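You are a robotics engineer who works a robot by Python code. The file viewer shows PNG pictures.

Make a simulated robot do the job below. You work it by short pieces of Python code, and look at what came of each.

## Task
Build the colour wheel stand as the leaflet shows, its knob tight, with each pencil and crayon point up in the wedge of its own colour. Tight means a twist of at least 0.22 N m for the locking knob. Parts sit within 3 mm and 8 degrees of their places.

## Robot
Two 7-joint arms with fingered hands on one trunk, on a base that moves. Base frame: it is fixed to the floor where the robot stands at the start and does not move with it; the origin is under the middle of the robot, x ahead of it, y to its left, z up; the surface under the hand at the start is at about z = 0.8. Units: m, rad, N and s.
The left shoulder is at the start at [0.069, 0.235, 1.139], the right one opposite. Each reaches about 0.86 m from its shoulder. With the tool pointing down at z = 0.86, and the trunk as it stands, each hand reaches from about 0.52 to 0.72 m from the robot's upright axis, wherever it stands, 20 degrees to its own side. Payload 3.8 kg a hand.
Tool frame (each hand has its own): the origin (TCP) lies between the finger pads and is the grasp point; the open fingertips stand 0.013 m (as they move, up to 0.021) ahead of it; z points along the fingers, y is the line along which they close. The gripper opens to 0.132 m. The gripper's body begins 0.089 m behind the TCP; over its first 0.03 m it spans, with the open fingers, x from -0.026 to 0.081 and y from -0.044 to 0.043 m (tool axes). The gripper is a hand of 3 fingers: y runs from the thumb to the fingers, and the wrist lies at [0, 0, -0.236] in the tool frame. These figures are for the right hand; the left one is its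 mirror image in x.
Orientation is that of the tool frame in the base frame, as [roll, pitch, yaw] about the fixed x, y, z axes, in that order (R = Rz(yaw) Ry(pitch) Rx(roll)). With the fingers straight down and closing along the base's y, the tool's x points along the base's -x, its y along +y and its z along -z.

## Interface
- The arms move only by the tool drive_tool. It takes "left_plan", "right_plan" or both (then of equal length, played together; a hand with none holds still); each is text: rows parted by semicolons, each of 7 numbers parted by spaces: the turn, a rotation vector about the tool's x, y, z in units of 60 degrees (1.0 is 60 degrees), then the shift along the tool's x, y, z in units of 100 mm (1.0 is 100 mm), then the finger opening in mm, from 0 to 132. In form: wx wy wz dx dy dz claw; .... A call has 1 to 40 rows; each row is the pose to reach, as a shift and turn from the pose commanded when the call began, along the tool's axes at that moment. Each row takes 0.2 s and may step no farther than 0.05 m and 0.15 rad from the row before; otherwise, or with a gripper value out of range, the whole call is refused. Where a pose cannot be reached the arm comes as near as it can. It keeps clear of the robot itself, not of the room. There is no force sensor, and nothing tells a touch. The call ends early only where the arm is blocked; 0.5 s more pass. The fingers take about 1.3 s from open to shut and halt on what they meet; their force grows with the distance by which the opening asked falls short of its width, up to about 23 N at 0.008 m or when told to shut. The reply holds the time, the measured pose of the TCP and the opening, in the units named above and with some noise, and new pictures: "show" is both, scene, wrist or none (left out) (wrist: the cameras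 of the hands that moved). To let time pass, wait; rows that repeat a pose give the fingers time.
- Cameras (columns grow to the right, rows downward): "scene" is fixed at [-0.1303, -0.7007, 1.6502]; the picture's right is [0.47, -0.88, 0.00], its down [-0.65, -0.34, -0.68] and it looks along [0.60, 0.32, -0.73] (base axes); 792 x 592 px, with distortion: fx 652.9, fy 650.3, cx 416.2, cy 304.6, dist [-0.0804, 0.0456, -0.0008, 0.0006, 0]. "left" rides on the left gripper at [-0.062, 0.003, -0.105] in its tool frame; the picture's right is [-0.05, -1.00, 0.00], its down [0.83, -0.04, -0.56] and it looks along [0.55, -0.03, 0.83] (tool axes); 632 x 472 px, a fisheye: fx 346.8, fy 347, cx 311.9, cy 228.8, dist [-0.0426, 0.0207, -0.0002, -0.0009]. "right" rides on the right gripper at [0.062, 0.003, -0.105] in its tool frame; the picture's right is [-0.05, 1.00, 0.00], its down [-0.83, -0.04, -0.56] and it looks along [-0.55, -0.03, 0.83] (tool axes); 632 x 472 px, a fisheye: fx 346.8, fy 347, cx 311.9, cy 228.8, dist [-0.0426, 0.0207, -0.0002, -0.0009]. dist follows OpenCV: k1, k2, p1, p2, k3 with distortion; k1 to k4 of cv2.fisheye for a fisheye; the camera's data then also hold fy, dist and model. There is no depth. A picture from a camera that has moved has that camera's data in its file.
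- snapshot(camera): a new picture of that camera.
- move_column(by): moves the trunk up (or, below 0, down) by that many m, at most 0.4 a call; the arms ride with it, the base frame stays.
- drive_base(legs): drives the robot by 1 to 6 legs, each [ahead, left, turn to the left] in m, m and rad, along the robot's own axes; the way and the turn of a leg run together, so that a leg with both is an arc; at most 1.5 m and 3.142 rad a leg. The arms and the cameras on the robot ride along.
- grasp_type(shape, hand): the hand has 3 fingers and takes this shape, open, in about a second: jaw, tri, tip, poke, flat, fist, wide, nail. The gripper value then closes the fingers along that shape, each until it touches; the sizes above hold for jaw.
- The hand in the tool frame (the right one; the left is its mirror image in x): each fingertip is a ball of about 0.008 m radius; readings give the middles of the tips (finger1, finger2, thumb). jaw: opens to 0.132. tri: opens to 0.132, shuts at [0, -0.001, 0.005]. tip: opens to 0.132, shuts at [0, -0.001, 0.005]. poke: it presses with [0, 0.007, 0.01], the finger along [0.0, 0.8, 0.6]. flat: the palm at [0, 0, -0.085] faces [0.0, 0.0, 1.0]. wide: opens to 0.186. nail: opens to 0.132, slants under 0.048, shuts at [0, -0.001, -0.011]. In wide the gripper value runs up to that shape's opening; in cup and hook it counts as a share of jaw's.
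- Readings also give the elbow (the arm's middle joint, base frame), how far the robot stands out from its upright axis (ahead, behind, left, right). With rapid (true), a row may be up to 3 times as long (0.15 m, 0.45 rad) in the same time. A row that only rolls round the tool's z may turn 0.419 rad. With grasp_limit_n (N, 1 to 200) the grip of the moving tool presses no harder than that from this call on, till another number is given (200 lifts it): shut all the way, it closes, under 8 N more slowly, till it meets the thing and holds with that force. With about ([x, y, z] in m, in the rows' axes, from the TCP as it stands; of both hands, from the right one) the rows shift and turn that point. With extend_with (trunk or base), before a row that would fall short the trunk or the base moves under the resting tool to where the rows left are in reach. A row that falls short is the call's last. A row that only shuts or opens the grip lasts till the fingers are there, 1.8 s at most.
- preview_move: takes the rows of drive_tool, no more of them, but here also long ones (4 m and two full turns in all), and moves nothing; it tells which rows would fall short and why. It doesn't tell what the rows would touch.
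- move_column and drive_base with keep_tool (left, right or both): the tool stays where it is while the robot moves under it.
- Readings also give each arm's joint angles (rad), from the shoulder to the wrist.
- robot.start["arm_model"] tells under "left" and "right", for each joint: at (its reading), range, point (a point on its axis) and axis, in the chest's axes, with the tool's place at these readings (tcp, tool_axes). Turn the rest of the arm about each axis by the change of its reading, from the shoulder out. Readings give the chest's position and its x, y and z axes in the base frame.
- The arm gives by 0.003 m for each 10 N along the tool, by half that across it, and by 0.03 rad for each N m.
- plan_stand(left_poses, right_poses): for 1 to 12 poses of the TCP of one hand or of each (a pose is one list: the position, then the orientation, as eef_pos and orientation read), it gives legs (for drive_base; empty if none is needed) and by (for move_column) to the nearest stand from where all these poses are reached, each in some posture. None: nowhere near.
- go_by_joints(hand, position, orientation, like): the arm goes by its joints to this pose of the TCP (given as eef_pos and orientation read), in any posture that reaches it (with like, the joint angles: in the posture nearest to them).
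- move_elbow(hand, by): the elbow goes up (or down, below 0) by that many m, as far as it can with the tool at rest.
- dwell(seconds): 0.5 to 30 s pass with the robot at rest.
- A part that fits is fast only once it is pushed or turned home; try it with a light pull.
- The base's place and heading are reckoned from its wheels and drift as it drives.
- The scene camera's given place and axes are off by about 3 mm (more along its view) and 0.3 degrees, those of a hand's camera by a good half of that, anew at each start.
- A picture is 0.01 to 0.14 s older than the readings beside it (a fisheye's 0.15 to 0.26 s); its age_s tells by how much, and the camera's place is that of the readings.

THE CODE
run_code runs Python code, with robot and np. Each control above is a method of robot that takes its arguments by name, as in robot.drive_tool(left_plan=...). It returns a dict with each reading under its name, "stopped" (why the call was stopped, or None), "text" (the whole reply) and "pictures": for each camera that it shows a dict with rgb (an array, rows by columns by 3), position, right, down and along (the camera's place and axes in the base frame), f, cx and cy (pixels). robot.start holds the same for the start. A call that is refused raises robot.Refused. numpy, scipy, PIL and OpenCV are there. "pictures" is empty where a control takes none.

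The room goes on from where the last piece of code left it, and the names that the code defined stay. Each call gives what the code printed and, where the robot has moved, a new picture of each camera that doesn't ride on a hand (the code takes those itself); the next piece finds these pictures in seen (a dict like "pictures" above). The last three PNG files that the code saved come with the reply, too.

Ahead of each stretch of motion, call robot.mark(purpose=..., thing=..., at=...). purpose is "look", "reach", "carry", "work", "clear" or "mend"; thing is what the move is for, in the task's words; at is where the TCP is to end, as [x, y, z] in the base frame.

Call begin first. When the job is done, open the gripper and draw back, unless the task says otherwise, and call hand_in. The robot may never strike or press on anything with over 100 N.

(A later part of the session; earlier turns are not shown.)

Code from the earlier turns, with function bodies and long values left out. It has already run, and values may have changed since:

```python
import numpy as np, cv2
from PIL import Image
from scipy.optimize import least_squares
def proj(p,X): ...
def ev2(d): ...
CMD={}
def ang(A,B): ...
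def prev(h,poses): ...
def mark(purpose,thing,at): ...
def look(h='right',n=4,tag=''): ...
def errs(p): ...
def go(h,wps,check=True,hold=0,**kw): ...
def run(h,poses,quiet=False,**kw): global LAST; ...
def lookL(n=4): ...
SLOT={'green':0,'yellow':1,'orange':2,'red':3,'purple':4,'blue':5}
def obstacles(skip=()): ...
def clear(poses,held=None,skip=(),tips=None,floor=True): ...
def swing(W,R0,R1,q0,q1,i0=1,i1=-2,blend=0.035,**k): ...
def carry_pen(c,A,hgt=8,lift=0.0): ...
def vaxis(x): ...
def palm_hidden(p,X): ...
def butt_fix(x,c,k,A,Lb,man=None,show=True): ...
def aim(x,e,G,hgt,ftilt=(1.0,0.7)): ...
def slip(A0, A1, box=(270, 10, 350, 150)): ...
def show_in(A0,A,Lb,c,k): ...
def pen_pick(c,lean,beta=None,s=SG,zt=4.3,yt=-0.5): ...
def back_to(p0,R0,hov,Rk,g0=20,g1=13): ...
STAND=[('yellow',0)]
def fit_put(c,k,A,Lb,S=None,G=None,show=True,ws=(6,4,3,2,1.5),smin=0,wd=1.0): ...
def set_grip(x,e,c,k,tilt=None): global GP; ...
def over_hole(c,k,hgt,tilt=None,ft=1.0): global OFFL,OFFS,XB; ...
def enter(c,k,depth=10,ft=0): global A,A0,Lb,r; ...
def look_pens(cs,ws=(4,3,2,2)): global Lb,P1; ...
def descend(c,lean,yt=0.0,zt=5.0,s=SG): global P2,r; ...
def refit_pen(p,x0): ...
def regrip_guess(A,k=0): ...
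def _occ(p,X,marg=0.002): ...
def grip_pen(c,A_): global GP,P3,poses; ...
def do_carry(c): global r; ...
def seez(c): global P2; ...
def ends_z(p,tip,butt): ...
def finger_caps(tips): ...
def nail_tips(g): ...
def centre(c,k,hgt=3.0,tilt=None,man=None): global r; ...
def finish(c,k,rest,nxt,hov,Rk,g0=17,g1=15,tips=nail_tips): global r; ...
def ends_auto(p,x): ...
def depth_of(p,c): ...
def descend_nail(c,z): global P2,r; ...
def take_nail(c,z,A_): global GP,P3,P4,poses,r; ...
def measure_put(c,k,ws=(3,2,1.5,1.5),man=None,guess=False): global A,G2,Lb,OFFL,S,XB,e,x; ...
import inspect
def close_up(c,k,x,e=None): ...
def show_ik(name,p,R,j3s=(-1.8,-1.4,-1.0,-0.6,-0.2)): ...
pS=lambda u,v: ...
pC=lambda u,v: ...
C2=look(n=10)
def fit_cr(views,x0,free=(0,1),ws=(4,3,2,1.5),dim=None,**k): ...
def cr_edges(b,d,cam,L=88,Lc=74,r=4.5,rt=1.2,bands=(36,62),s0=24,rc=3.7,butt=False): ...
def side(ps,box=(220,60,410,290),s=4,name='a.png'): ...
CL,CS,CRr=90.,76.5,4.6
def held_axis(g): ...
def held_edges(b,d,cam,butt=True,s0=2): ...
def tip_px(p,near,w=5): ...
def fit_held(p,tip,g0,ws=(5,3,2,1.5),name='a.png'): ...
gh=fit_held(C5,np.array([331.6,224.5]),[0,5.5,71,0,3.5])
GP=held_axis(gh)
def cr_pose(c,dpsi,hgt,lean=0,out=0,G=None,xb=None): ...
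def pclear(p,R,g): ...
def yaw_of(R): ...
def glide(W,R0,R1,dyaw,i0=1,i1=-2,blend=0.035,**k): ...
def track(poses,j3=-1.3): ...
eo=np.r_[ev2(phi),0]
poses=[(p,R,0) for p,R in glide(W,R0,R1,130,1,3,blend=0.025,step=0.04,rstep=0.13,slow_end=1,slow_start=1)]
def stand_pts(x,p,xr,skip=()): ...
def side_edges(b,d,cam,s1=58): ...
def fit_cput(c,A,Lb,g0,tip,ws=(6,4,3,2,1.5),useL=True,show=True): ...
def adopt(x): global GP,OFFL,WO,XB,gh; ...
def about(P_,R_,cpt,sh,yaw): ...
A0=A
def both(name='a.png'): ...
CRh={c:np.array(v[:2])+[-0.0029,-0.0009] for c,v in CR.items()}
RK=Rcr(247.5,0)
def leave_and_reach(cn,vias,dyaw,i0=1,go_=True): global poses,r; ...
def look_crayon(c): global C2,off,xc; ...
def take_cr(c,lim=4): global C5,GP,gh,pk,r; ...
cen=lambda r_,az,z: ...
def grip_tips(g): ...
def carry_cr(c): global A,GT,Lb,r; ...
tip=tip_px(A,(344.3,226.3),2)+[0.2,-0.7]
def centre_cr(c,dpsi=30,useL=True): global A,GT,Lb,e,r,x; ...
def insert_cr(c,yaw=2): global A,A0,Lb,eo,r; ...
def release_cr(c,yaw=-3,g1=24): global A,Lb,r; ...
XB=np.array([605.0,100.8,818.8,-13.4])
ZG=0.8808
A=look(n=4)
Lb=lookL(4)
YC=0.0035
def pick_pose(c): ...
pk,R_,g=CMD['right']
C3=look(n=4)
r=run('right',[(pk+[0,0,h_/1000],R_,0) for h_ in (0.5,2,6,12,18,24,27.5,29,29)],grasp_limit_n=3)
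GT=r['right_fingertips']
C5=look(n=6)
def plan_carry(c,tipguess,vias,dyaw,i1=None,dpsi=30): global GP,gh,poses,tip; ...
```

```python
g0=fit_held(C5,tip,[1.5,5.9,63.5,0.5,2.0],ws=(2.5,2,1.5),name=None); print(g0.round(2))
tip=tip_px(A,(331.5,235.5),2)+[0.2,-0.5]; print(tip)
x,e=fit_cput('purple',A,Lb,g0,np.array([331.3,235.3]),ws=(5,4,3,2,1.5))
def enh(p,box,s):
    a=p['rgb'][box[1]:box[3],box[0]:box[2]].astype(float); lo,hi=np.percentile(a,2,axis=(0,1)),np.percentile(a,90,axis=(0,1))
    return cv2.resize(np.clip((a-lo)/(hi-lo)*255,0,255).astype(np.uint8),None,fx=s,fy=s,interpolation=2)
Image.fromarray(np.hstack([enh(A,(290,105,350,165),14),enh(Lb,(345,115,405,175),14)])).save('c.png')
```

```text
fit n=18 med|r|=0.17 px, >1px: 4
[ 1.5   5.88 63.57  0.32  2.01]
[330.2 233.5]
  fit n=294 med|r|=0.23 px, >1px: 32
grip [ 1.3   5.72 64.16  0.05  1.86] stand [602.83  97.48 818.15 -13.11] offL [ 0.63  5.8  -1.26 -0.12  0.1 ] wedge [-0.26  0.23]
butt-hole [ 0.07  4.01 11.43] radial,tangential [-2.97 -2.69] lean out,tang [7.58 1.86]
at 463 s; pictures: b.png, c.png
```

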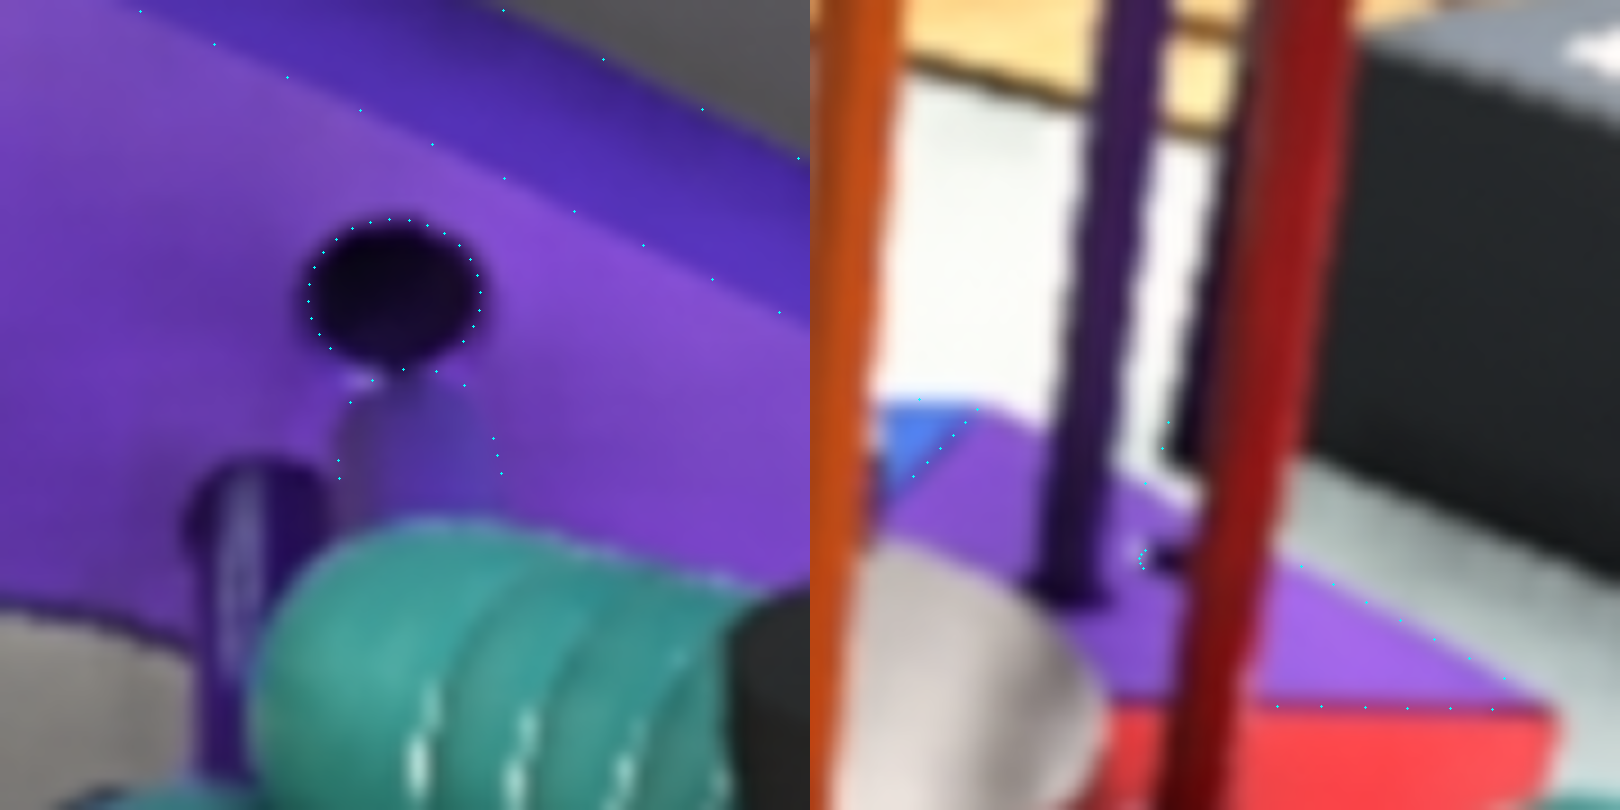

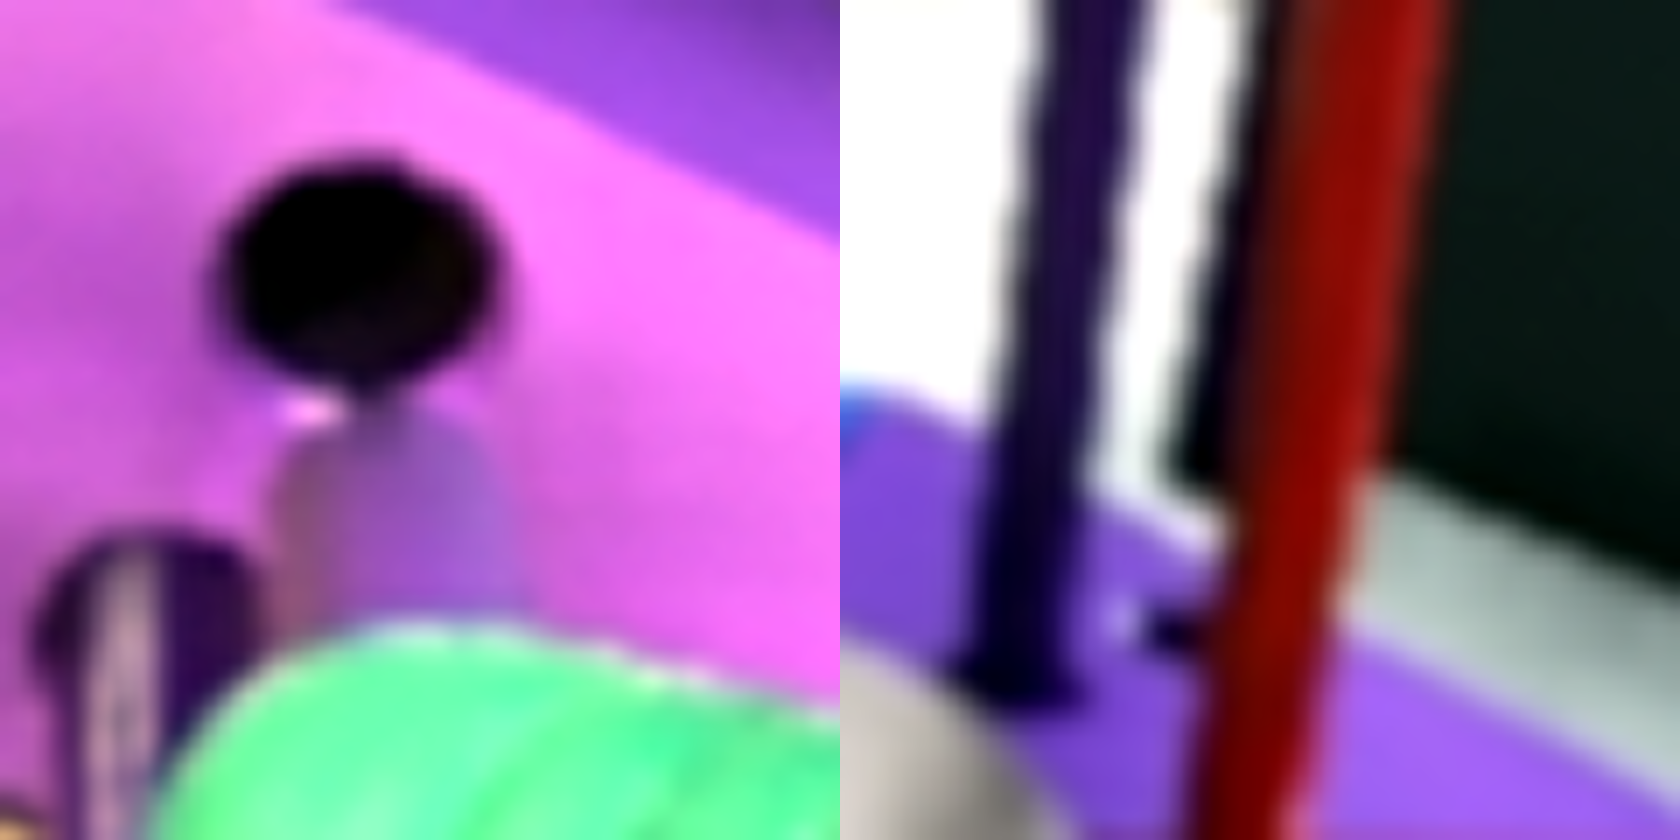

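```python
def centre_cr(c,dpsi=31,useL=True,lean=5):
    global r,A,Lb,x,e,GT
    adopt(x); p1,R1=cr_pose(c,dpsi,3,lean); p1=p1+WO*0.5; print(pclear(p1,R1,0), ang(CMD['right'][1],R1))
    mark('carry',c+' crayon',p1)
    r=go('right',[(p1+[0,0,0.003],R1,0),(p1,R1,0)],step=0.005,rstep=0.03,blend=0.002,ease=False,hold=2); GT=r['right_fingertips']; print(GT)
    A=look(n=6); Lb=lookL(6); print(errs(A),tip_px(A,tip,3),tip)
    x,e=fit_cput(c,A,Lb,gh,tip,ws=(3,2,1.5),useL=useL); both()
tip=np.array([331.3,235.3]); centre_cr('purple')
```

```text
{'purple': (0.7, 3), 'blue': (7.2, 8)} 0.06048789683315102
right t=463.6 pos [0.5605 0.0439 0.9256] err mm [ 1.3 -0.8 -0.4] rot err deg [ 0.22 -0.11 -0.2 ] w 0.0001 q [ 1.83  0.93 -1.26  1.84 -1.51  1.49  1.67] elbow [ 0.49 -0.26  1.16] chest z 1.1263
[[0.0116, 0.0044, 0.0043], [-0.0123, 0.0042, 0.0053], [0.0001, -0.0071, 0.005]]
read-cmd [ 1.3 -0.8 -0.4] given-cmd [-0.8  0.1  1. ] rot [ 0.11 -0.03 -0.17] [331. 234.] [331.3 235.3]
  fit n=286 med|r|=0.23 px, >1px: 36
grip [ 1.35  5.7  63.9   0.35  1.87] stand [602.42  97.43 818.21 -13.19] offL [ 0.87  6.08 -1.11 -0.1   0.03] wedge [-0.37  0.27]
butt-hole [0.79 0.09 3.23] radial,tangential [-0.61  0.51] lean out,tang [5.25 0.16]
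at 464 s; pictures: scene, b.png, a.png
```

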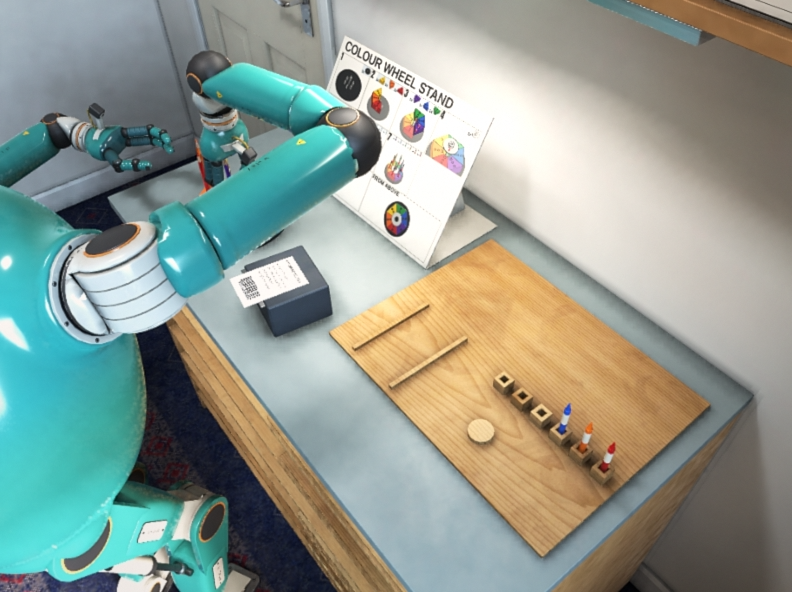

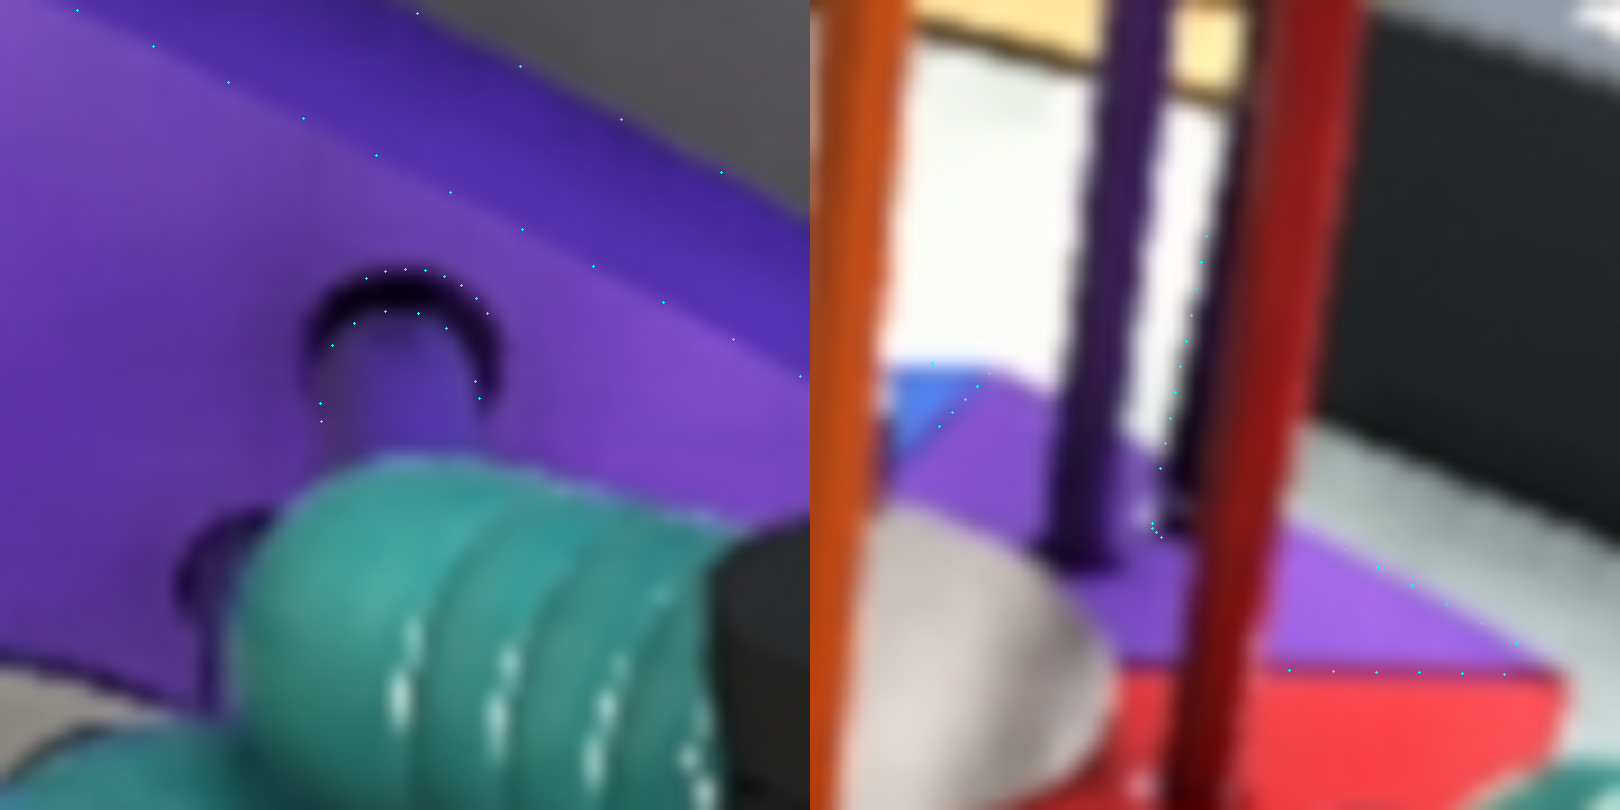

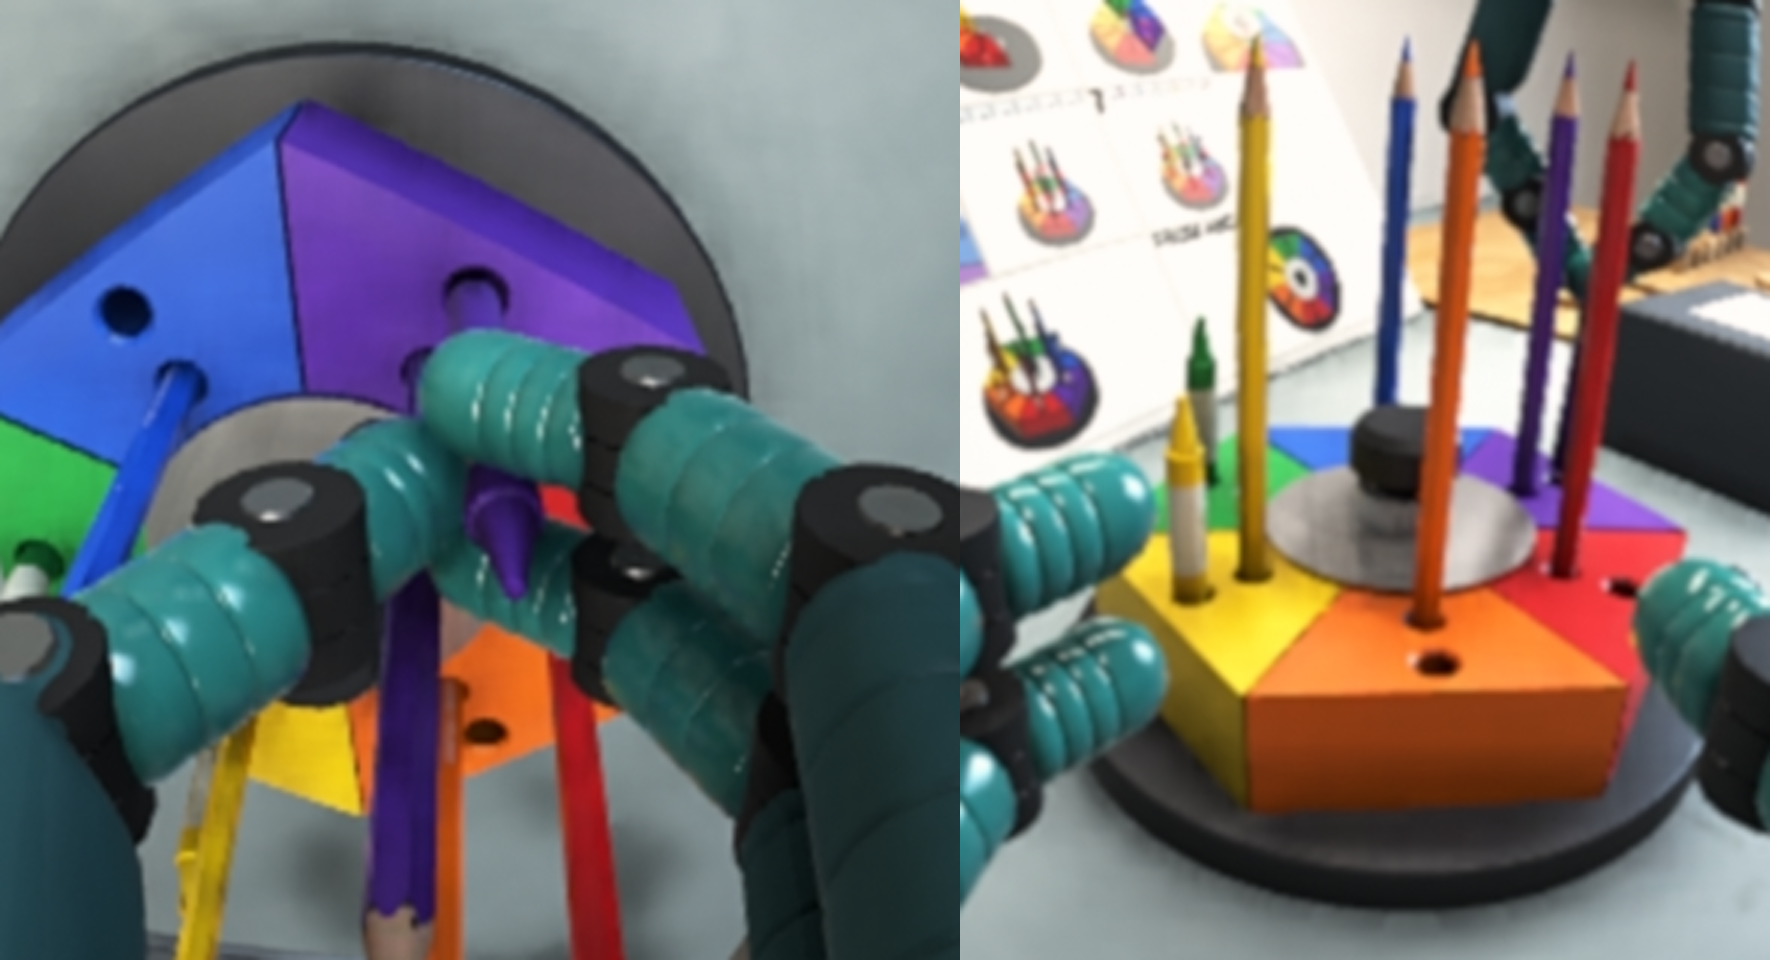

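```python
def insert_cr(c,yaw=0,dep=13):
    global r,A,Lb,eo,A0
    adopt(x); P_,R_,_=CMD['right']; cpt=P_+R_@np.array([gh[0],gh[1],4.5])/1000; eo=np.r_[ev2(XB[3]+60*SLOT[c]),0]; co=np.r_[-e[:2],0]/1000; h0=e[2]
    rows=[about(P_,R_,cpt,co+eo*ro/1000-[0,0,dz/1000],yw*yaw) for dz,ro,yw in ((max(h0-1.5,0.5),0,0),(h0+0.5,0,0),(h0+3,-0.1,0.2),(h0+7,-0.4,0.5),(h0+dep-2.5,-0.8,0.8),(h0+dep-0.5,-1,1),(h0+dep,-1,1))]
    print(pclear(*rows[-1]),rows[-1][0]); A0=A; assert rows[-1][0][2]>0.907
    mark('carry',c+' crayon',rows[-1][0]); r=run('right',rows); print(r['right_fingertips'])
    A=look(n=4); Lb=lookL(4); print(tip_px(A,tip,4),tip); both()
e[0]=0.55; insert_cr('purple')
```

```text
{'purple': (-0.0, 3), 'blue': (4.9, 8)} [0.5593 0.0454 0.9098]
right t=465.5 pos [0.5598 0.0471 0.9098] err mm [0.5 1.7 0. ] rot err deg [ 0.22 -0.11 -0.2 ] w 0.0001 q [ 1.8   0.92 -1.27  1.84 -1.54  1.47  1.67] elbow [ 0.49 -0.26  1.15] chest z 1.1263
[[0.0122, 0.0024, 0.0042], [-0.0125, 0.0032, 0.0052], [-0.0007, -0.0065, 0.0031]]
[327. 236.] [331.3 235.3]
at 465 s; pictures: scene, a.png
```

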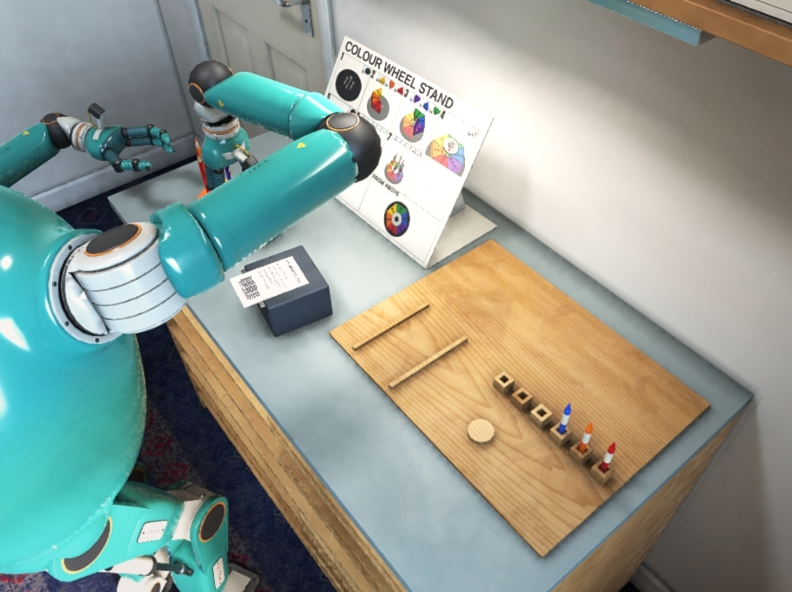

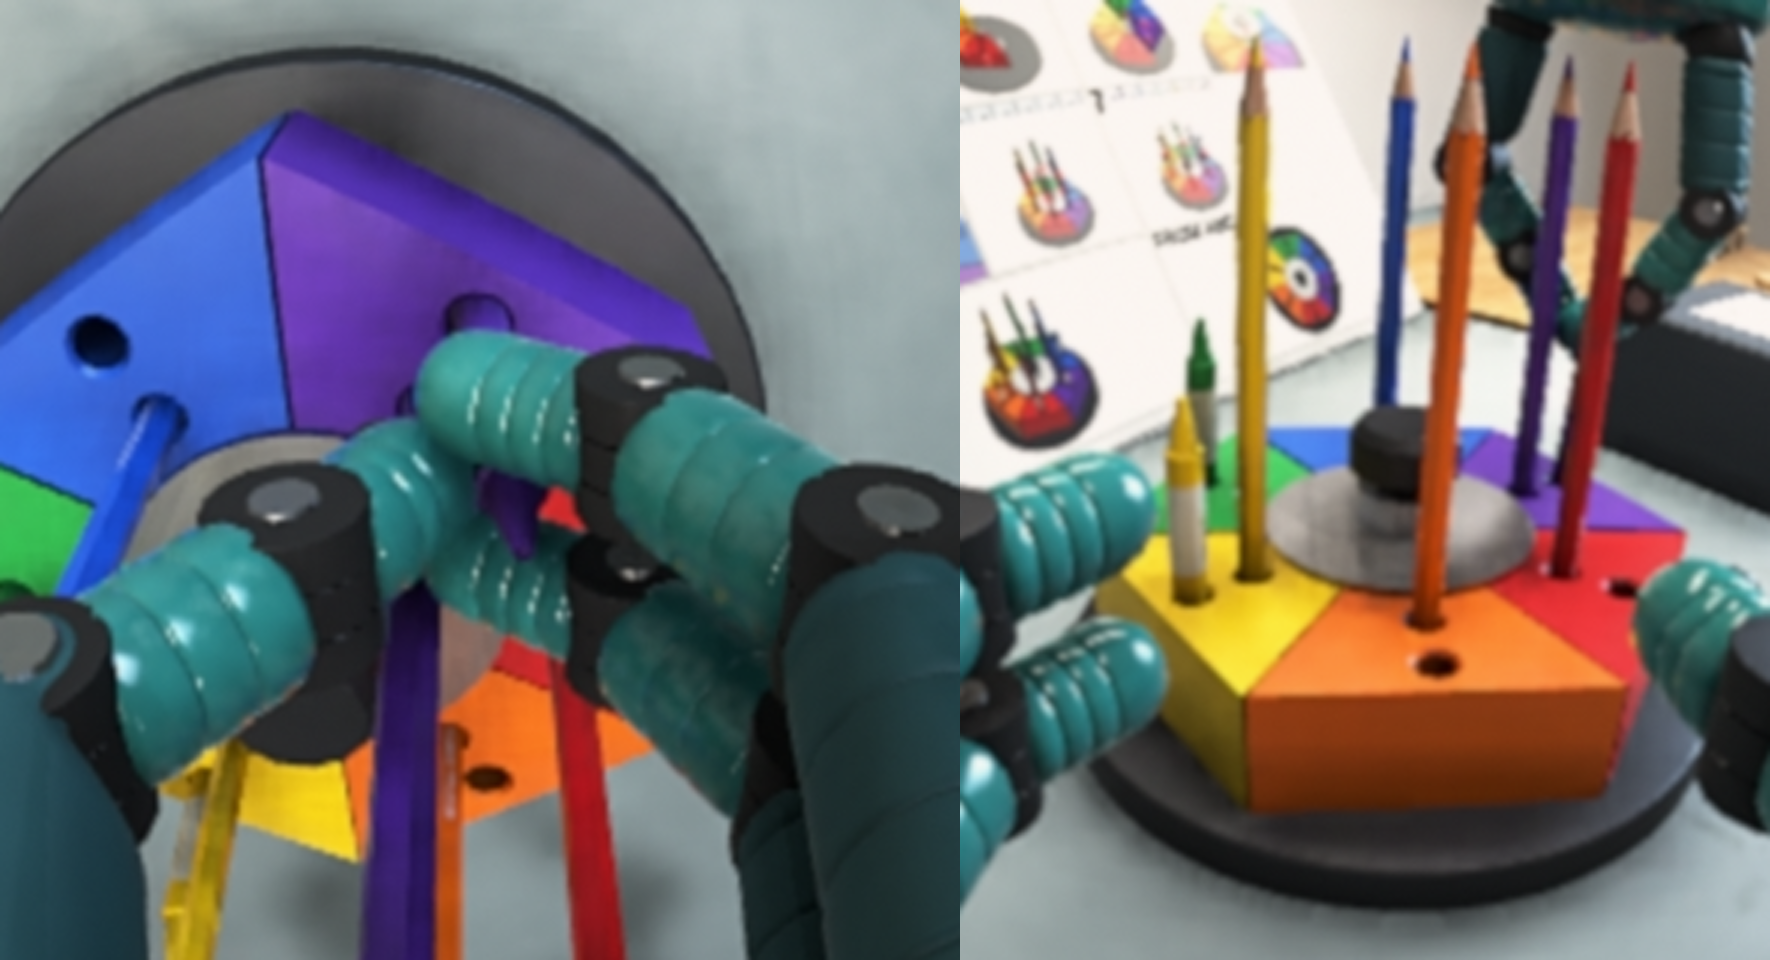

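```python
def release_cr(c,yaw=0,g1=21):
    global r,A,Lb
    P_,R_,_=CMD['right']; cpt=P_+R_@np.array([gh[0],gh[1],4.5])/1000
    rows=[about(P_,R_,cpt,eo*ro/1000,yw*yaw)[:2]+(g,) for ro,yw,g in ((0,0,7),(0.4,0.5,15),(0.9,1,g1),(0.9,1,g1))]
    print(pclear(*rows[-1]))
    mark('clear',c+' crayon',rows[-1][0]); r=run('right',rows); print(r['right_fingertips'])
    A=look(n=4); Lb=lookL(4); both('c.png')
release_cr('purple')
```

```text
{'purple': (8.6, 11), 'blue': (4.4, 8)}
right t=467.0 pos [0.5589 0.046  0.9101] err mm [0.2 1.3 0.3] rot err deg [ 0.22 -0.11 -0.2 ] w 0.0212 q [ 1.8   0.92 -1.27  1.85 -1.54  1.47  1.67] elbow [ 0.49 -0.27  1.15] chest z 1.1263
[[0.0121, 0.0177, 0.0055], [-0.0114, 0.0187, 0.0055], [0.0001, -0.0193, 0.0036]]
at 467 s; pictures: scene, c.png
```

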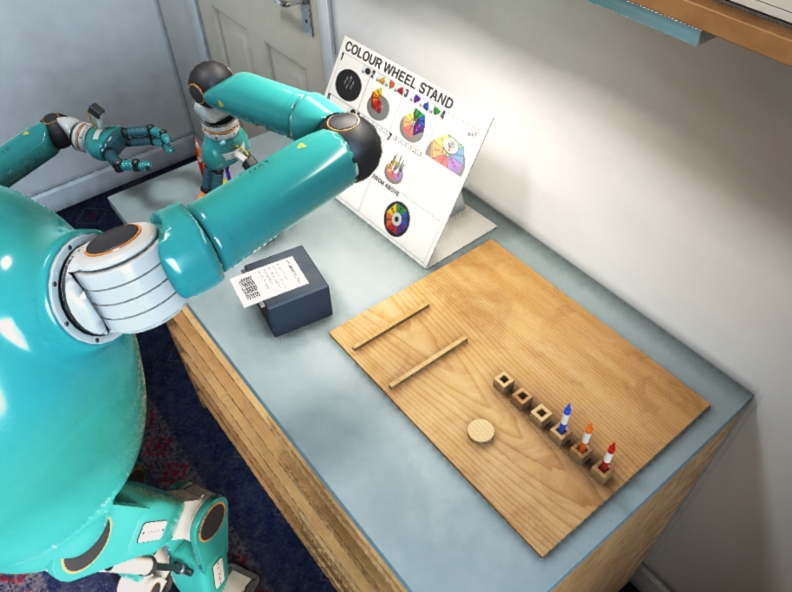

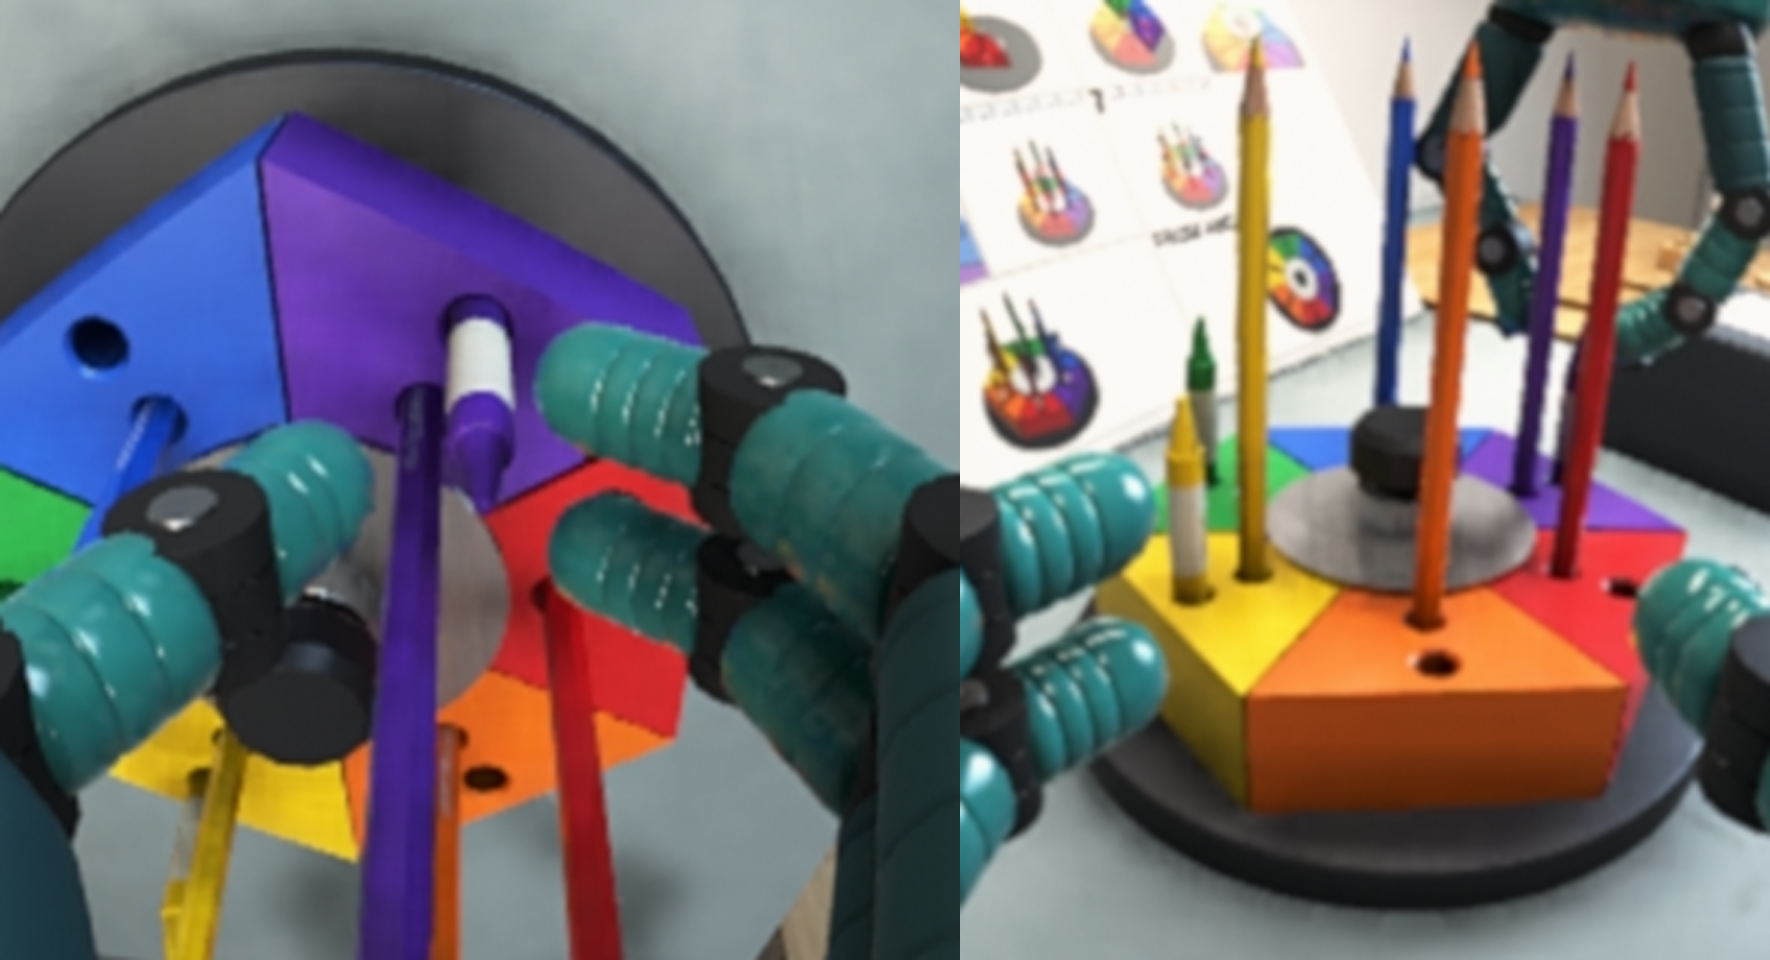

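```python
STAND.append(('purple',1))
def pick_pose(c): return np.r_[CRh[c],ZG+0.0007]-RK@np.array([0.0015,YC-0.0006,0])
if leave_and_reach('blue',lambda p,ex:[p+ex*0.018+eo*0.008+[0,0,0.024],np.array([0.51,-0.08,0.96])],-10,i0=1): look_crayon('blue')
```

```text
{'purple0': (14, 0, 11), 'blue0': (11, 0, 8), 'purple1': (6, 0, 3), 'cr_orange': (21, 19, 0)}
j range [ 0.68  0.95 -1.3   1.27 -1.52  1.01 -0.31] [ 1.87  2.3  -1.3   2.27 -0.63  1.46  1.67] largest step 0.49
21 rows: every row is in reach
right t=471.5 pos [ 0.422  -0.6477  0.8818] err mm [0.5 0.3 0.3] rot err deg [-0.13  0.28  0.14] w 0.0282 q [ 1.44  2.12 -1.82  1.28 -0.93  1.11 -0.19] elbow [ 0.21 -0.48  1.24] chest z 1.1264
read-cmd [0.5 0.3 0.3] given-cmd [-1.3  1.9 -0.7] rot [-0.11  0.15  0.19] [[0.0117, 0.0216, 0.0059], [-0.0119, 0.0222, 0.0048], [-0.0003, -0.0232, 0.0044]]
  fit n=60 med|r|=0.38 px, >1px: 21
  fit n=60 med|r|=0.32 px, >1px: 14
[ 417.3 -649.2  811.     0.     0.     4.6   76.5   45.9   69.1   90. ] in tool [2.71 3.36 1.5 ]
at 472 s; pictures: scene, a.png
```

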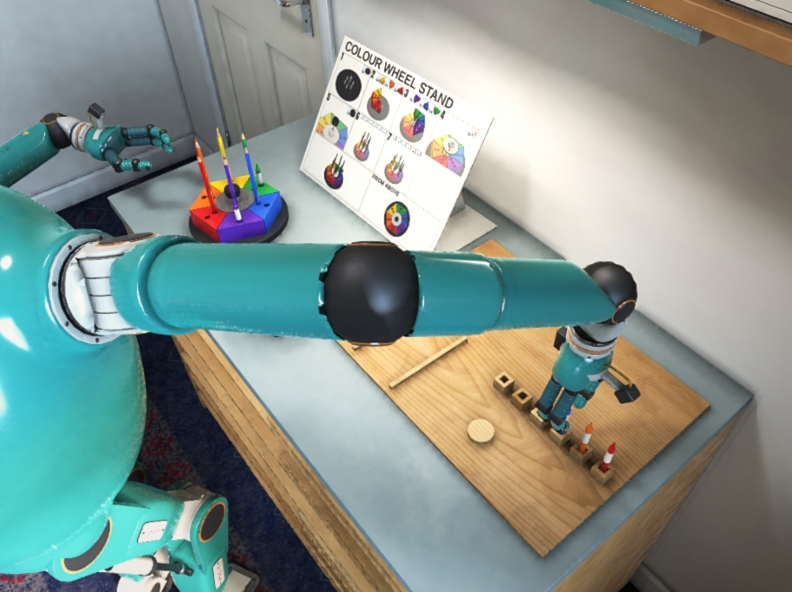

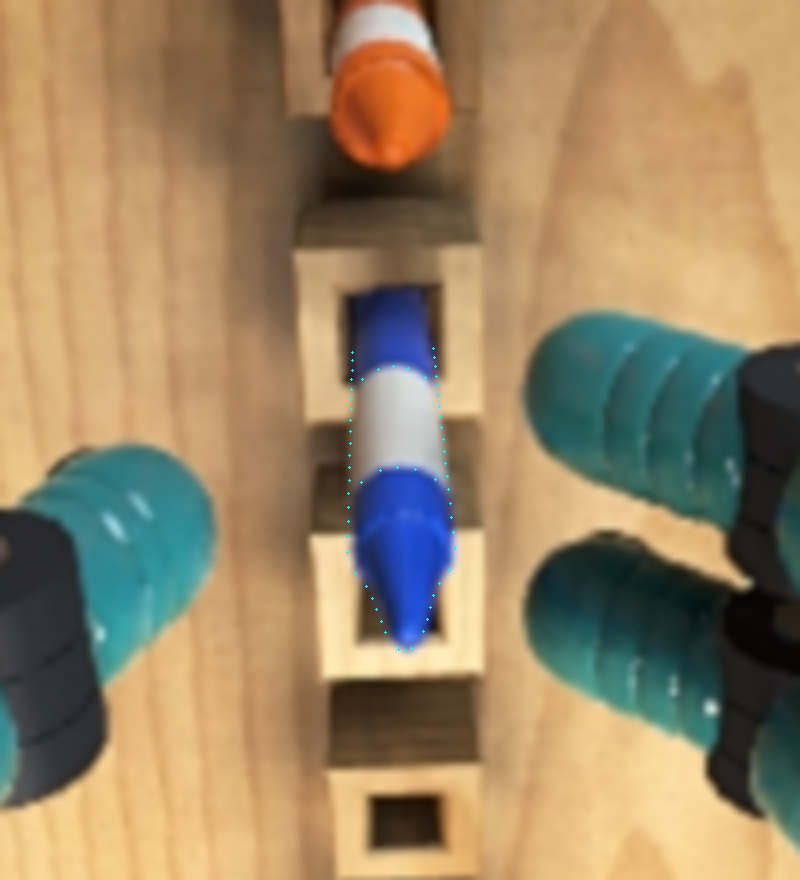

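```python
def take_cr(c,sh):
    global r,C3,C5,pk,GT
    P_,R_,g=CMD['right']; sh=np.array(sh)/1000; pk=P_+R_@sh
    mark('reach',c+' crayon',pk); r=run('right',([(pk,R_,g-8)] if sh.any() else [])+[(pk,R_,0)],grasp_limit_n=1.5,quiet=True); print(r['right_fingertips']); C3=look(n=3)
    mark('carry',c+' crayon',pk+[0,0,0.029]); r=run('right',[(pk+[0,0,h_/1000],R_,0) for h_ in (0.5,2,6,12,18,24,27.5,29,29)],grasp_limit_n=3); GT=r['right_fingertips']; print(GT)
    C5=look(n=6); side([C3,C5])
take_cr('blue',(0.8,-1.0,1.5))
```

```text
[[0.012, 0.0061, 0.0052], [-0.0108, 0.0105, 0.0052], [0.0005, -0.0069, 0.0038]]
right t=475.5 pos [ 0.4237 -0.6478  0.9081] err mm [ 1.6  1.3 -0.9] rot err deg [-0.18  0.17  0.14] w 0.0004 q [ 1.51  2.15 -1.8   1.26 -1.    1.21 -0.17] elbow [ 0.2  -0.48  1.24] chest z 1.1266
[[0.0116, 0.0038, 0.0054], [-0.0127, 0.01, 0.0045], [0.0002, -0.0059, 0.0042]]
at 476 s; pictures: scene, a.png
```

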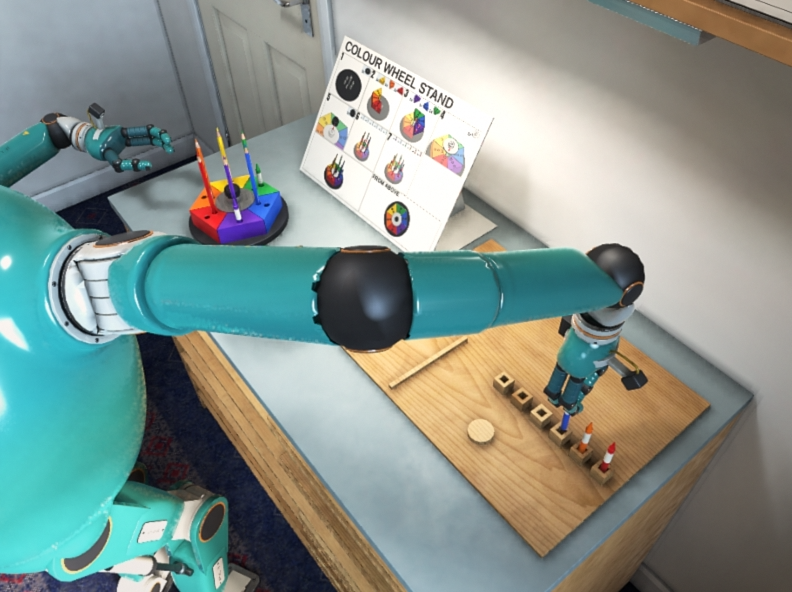

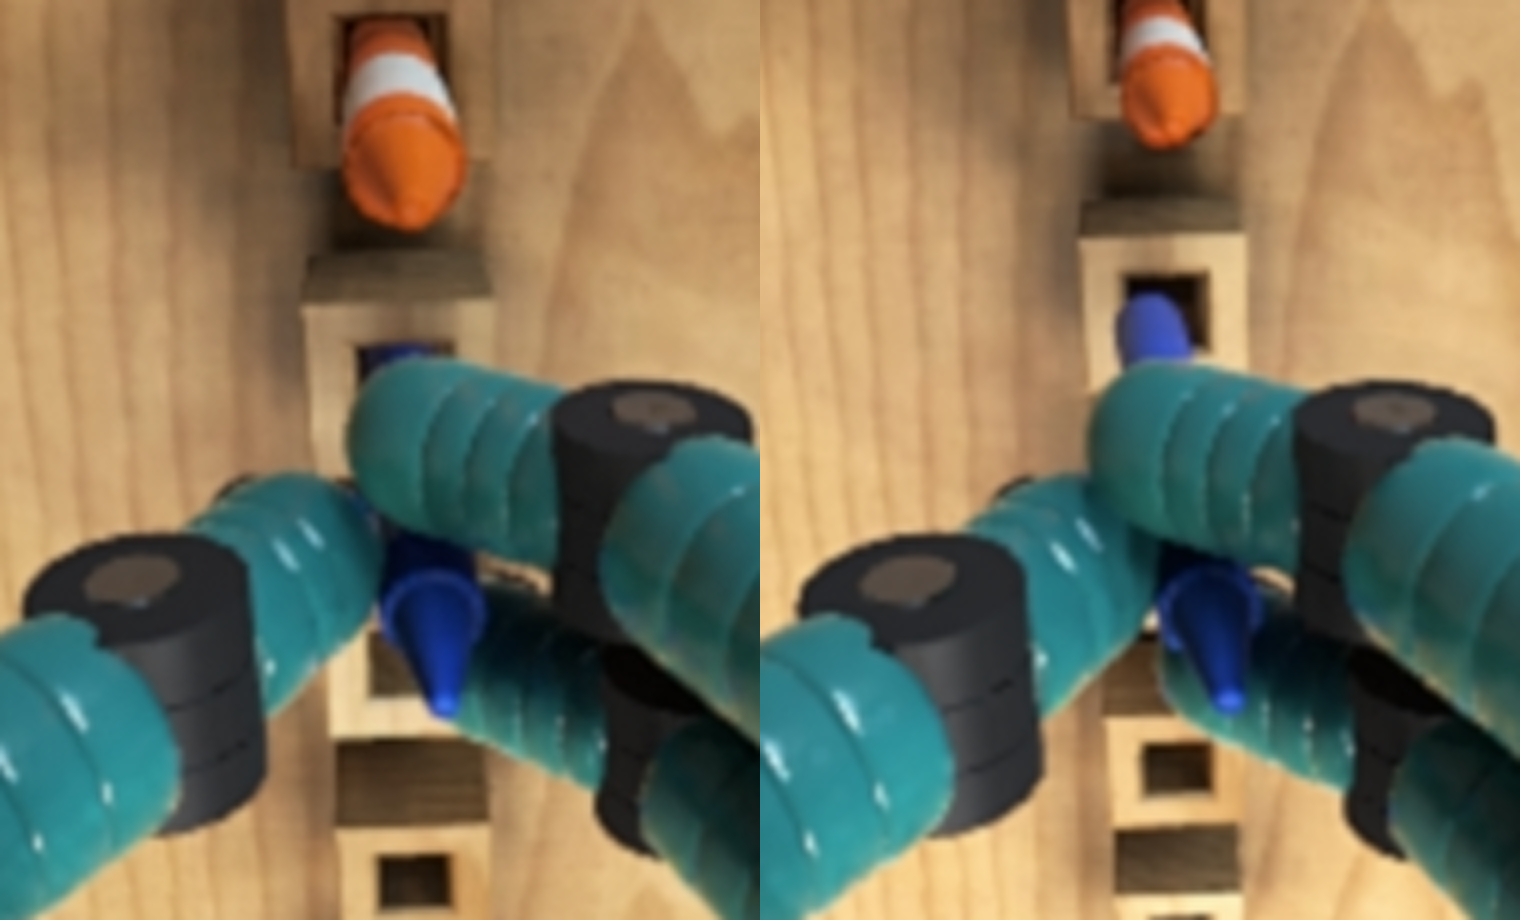

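```python
def plan_carry(c,tipguess,buttguess,vias,dyaw,i1=None,dpsi=31):
    global gh,GP,poses,tip
    tip=tip_px(C5,tipguess,1)*0.5+np.array(tipguess)*0.5; print('tip',tip); P_,R_=C5['tool']
    def res(g):
        b,d=held_axis(g); b,d=P_*1000+R_@b,R_@d; X=held_edges(b,d,C5['position'])[0][-3]
        return np.r_[proj(C5,((b+d*(CL-1))/1000)[None])[0]-tip,proj(C5,X[None])[0]-buttguess,(g[0]-1.3)*3]
    g0=least_squares(res,[1.3,6,64,0,2]).x
    gh=fit_held(C5,tip,g0,ws=(2,1.5),name='c.png'); print(g0.round(2),gh.round(2))
    GP=held_axis(gh)
    p0,R0,_=CMD['right']; p1,R1=cr_pose(c,dpsi,9,5,4); e_=np.r_[ev2(XB[3]+60*SLOT[c]),0]; V_=vias(p1,e_)
    W=[p0,p0+[0,0,0.02],np.r_[p0[:2]*0.85+V_[0][:2]*0.15,0.975]]+V_+[p1]
    poses=[(p,R,0) for p,R in glide(W,R0,R1,dyaw,1,i1 or len(W)-2,blend=0.022,step=0.04,rstep=0.13,slow_end=1,slow_start=1)]
    cl=clear(poses,held=GP+(0.088,),tips=grip_tips,skip=[('src',c)]); print(cl); track(poses); print([pclear(p,R,0) for p,R,g in poses[-4:]])
    return prev('right',poses) and min(v[0] for v in cl.values())>=1
XB=np.array([604.8,97.5,818.4,-13.2])
if plan_carry('blue',(337,234.3),(317,132.6),lambda p1,e_:[p1+e_*0.04+[0,0,0.022]],70,dpsi=33):
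    carry_cr('blue'); x,e=fit_cput('blue',A,Lb,gh,tip,ws=(6,4,3,2,1.5))
```

```text
tip [337.   234.65]
  fit n=20 med|r|=0.13 px, >1px: 2
[ 1.3   7.15 64.31  0.13  2.64] [ 1.5   6.81 63.81  0.43  3.31]
{'green0': (6, 22, 8), 'purple0': (40, 22, 4), 'blue0': (8, 22, 3), 'cr_orange': (20, 0, 0), 'stand': (9, 22, 13), 'board': (38, 0, 13)}
j range [ 0.74  0.85 -1.3   1.25 -1.42  1.09 -0.3 ] [ 1.88  2.25 -1.3   1.94 -0.66  1.59  0.37] largest step 0.36
[{}, {}, {'green': (12.9, 8), 'blue': (12.1, 3)}, {'green': (8.5, 8), 'blue': (8.4, 3)}]
23 rows: every row is in reach
right t=480.6 pos [0.6309 0.0312 0.9299] err mm [ 0.6  0.5 -1.9] rot err deg [-0.05  0.06 -0.05] w 0.0004 q [ 1.87  0.85 -1.29  1.45 -1.42  1.58  0.28] elbow [ 0.49 -0.23  1.16] chest z 1.1257
[[0.0116, 0.0038, 0.0054], [-0.0117, 0.0091, 0.0053], [0.0002, -0.0059, 0.0042]]
read-cmd [ 0.6  0.5 -1.9] given-cmd [-1.1  1.7 -0.5] rot [-0.04  0.04 -0.04]
  fit n=260 med|r|=0.25 px, >1px: 28
grip [ 1.31  6.54 65.18 -1.42  4.33] stand [605.47  96.4  819.17 -13.35] offL [-2.02  6.64 -2.38 -0.12  0.26] wedge [0. 0.]
butt-hole [ 2.99 -2.7   6.82] radial,tangential [3.45 2.09] lean out,tang [ 4.01 -1.85]
at 481 s; pictures: scene, c.png, a.png, b.png
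```

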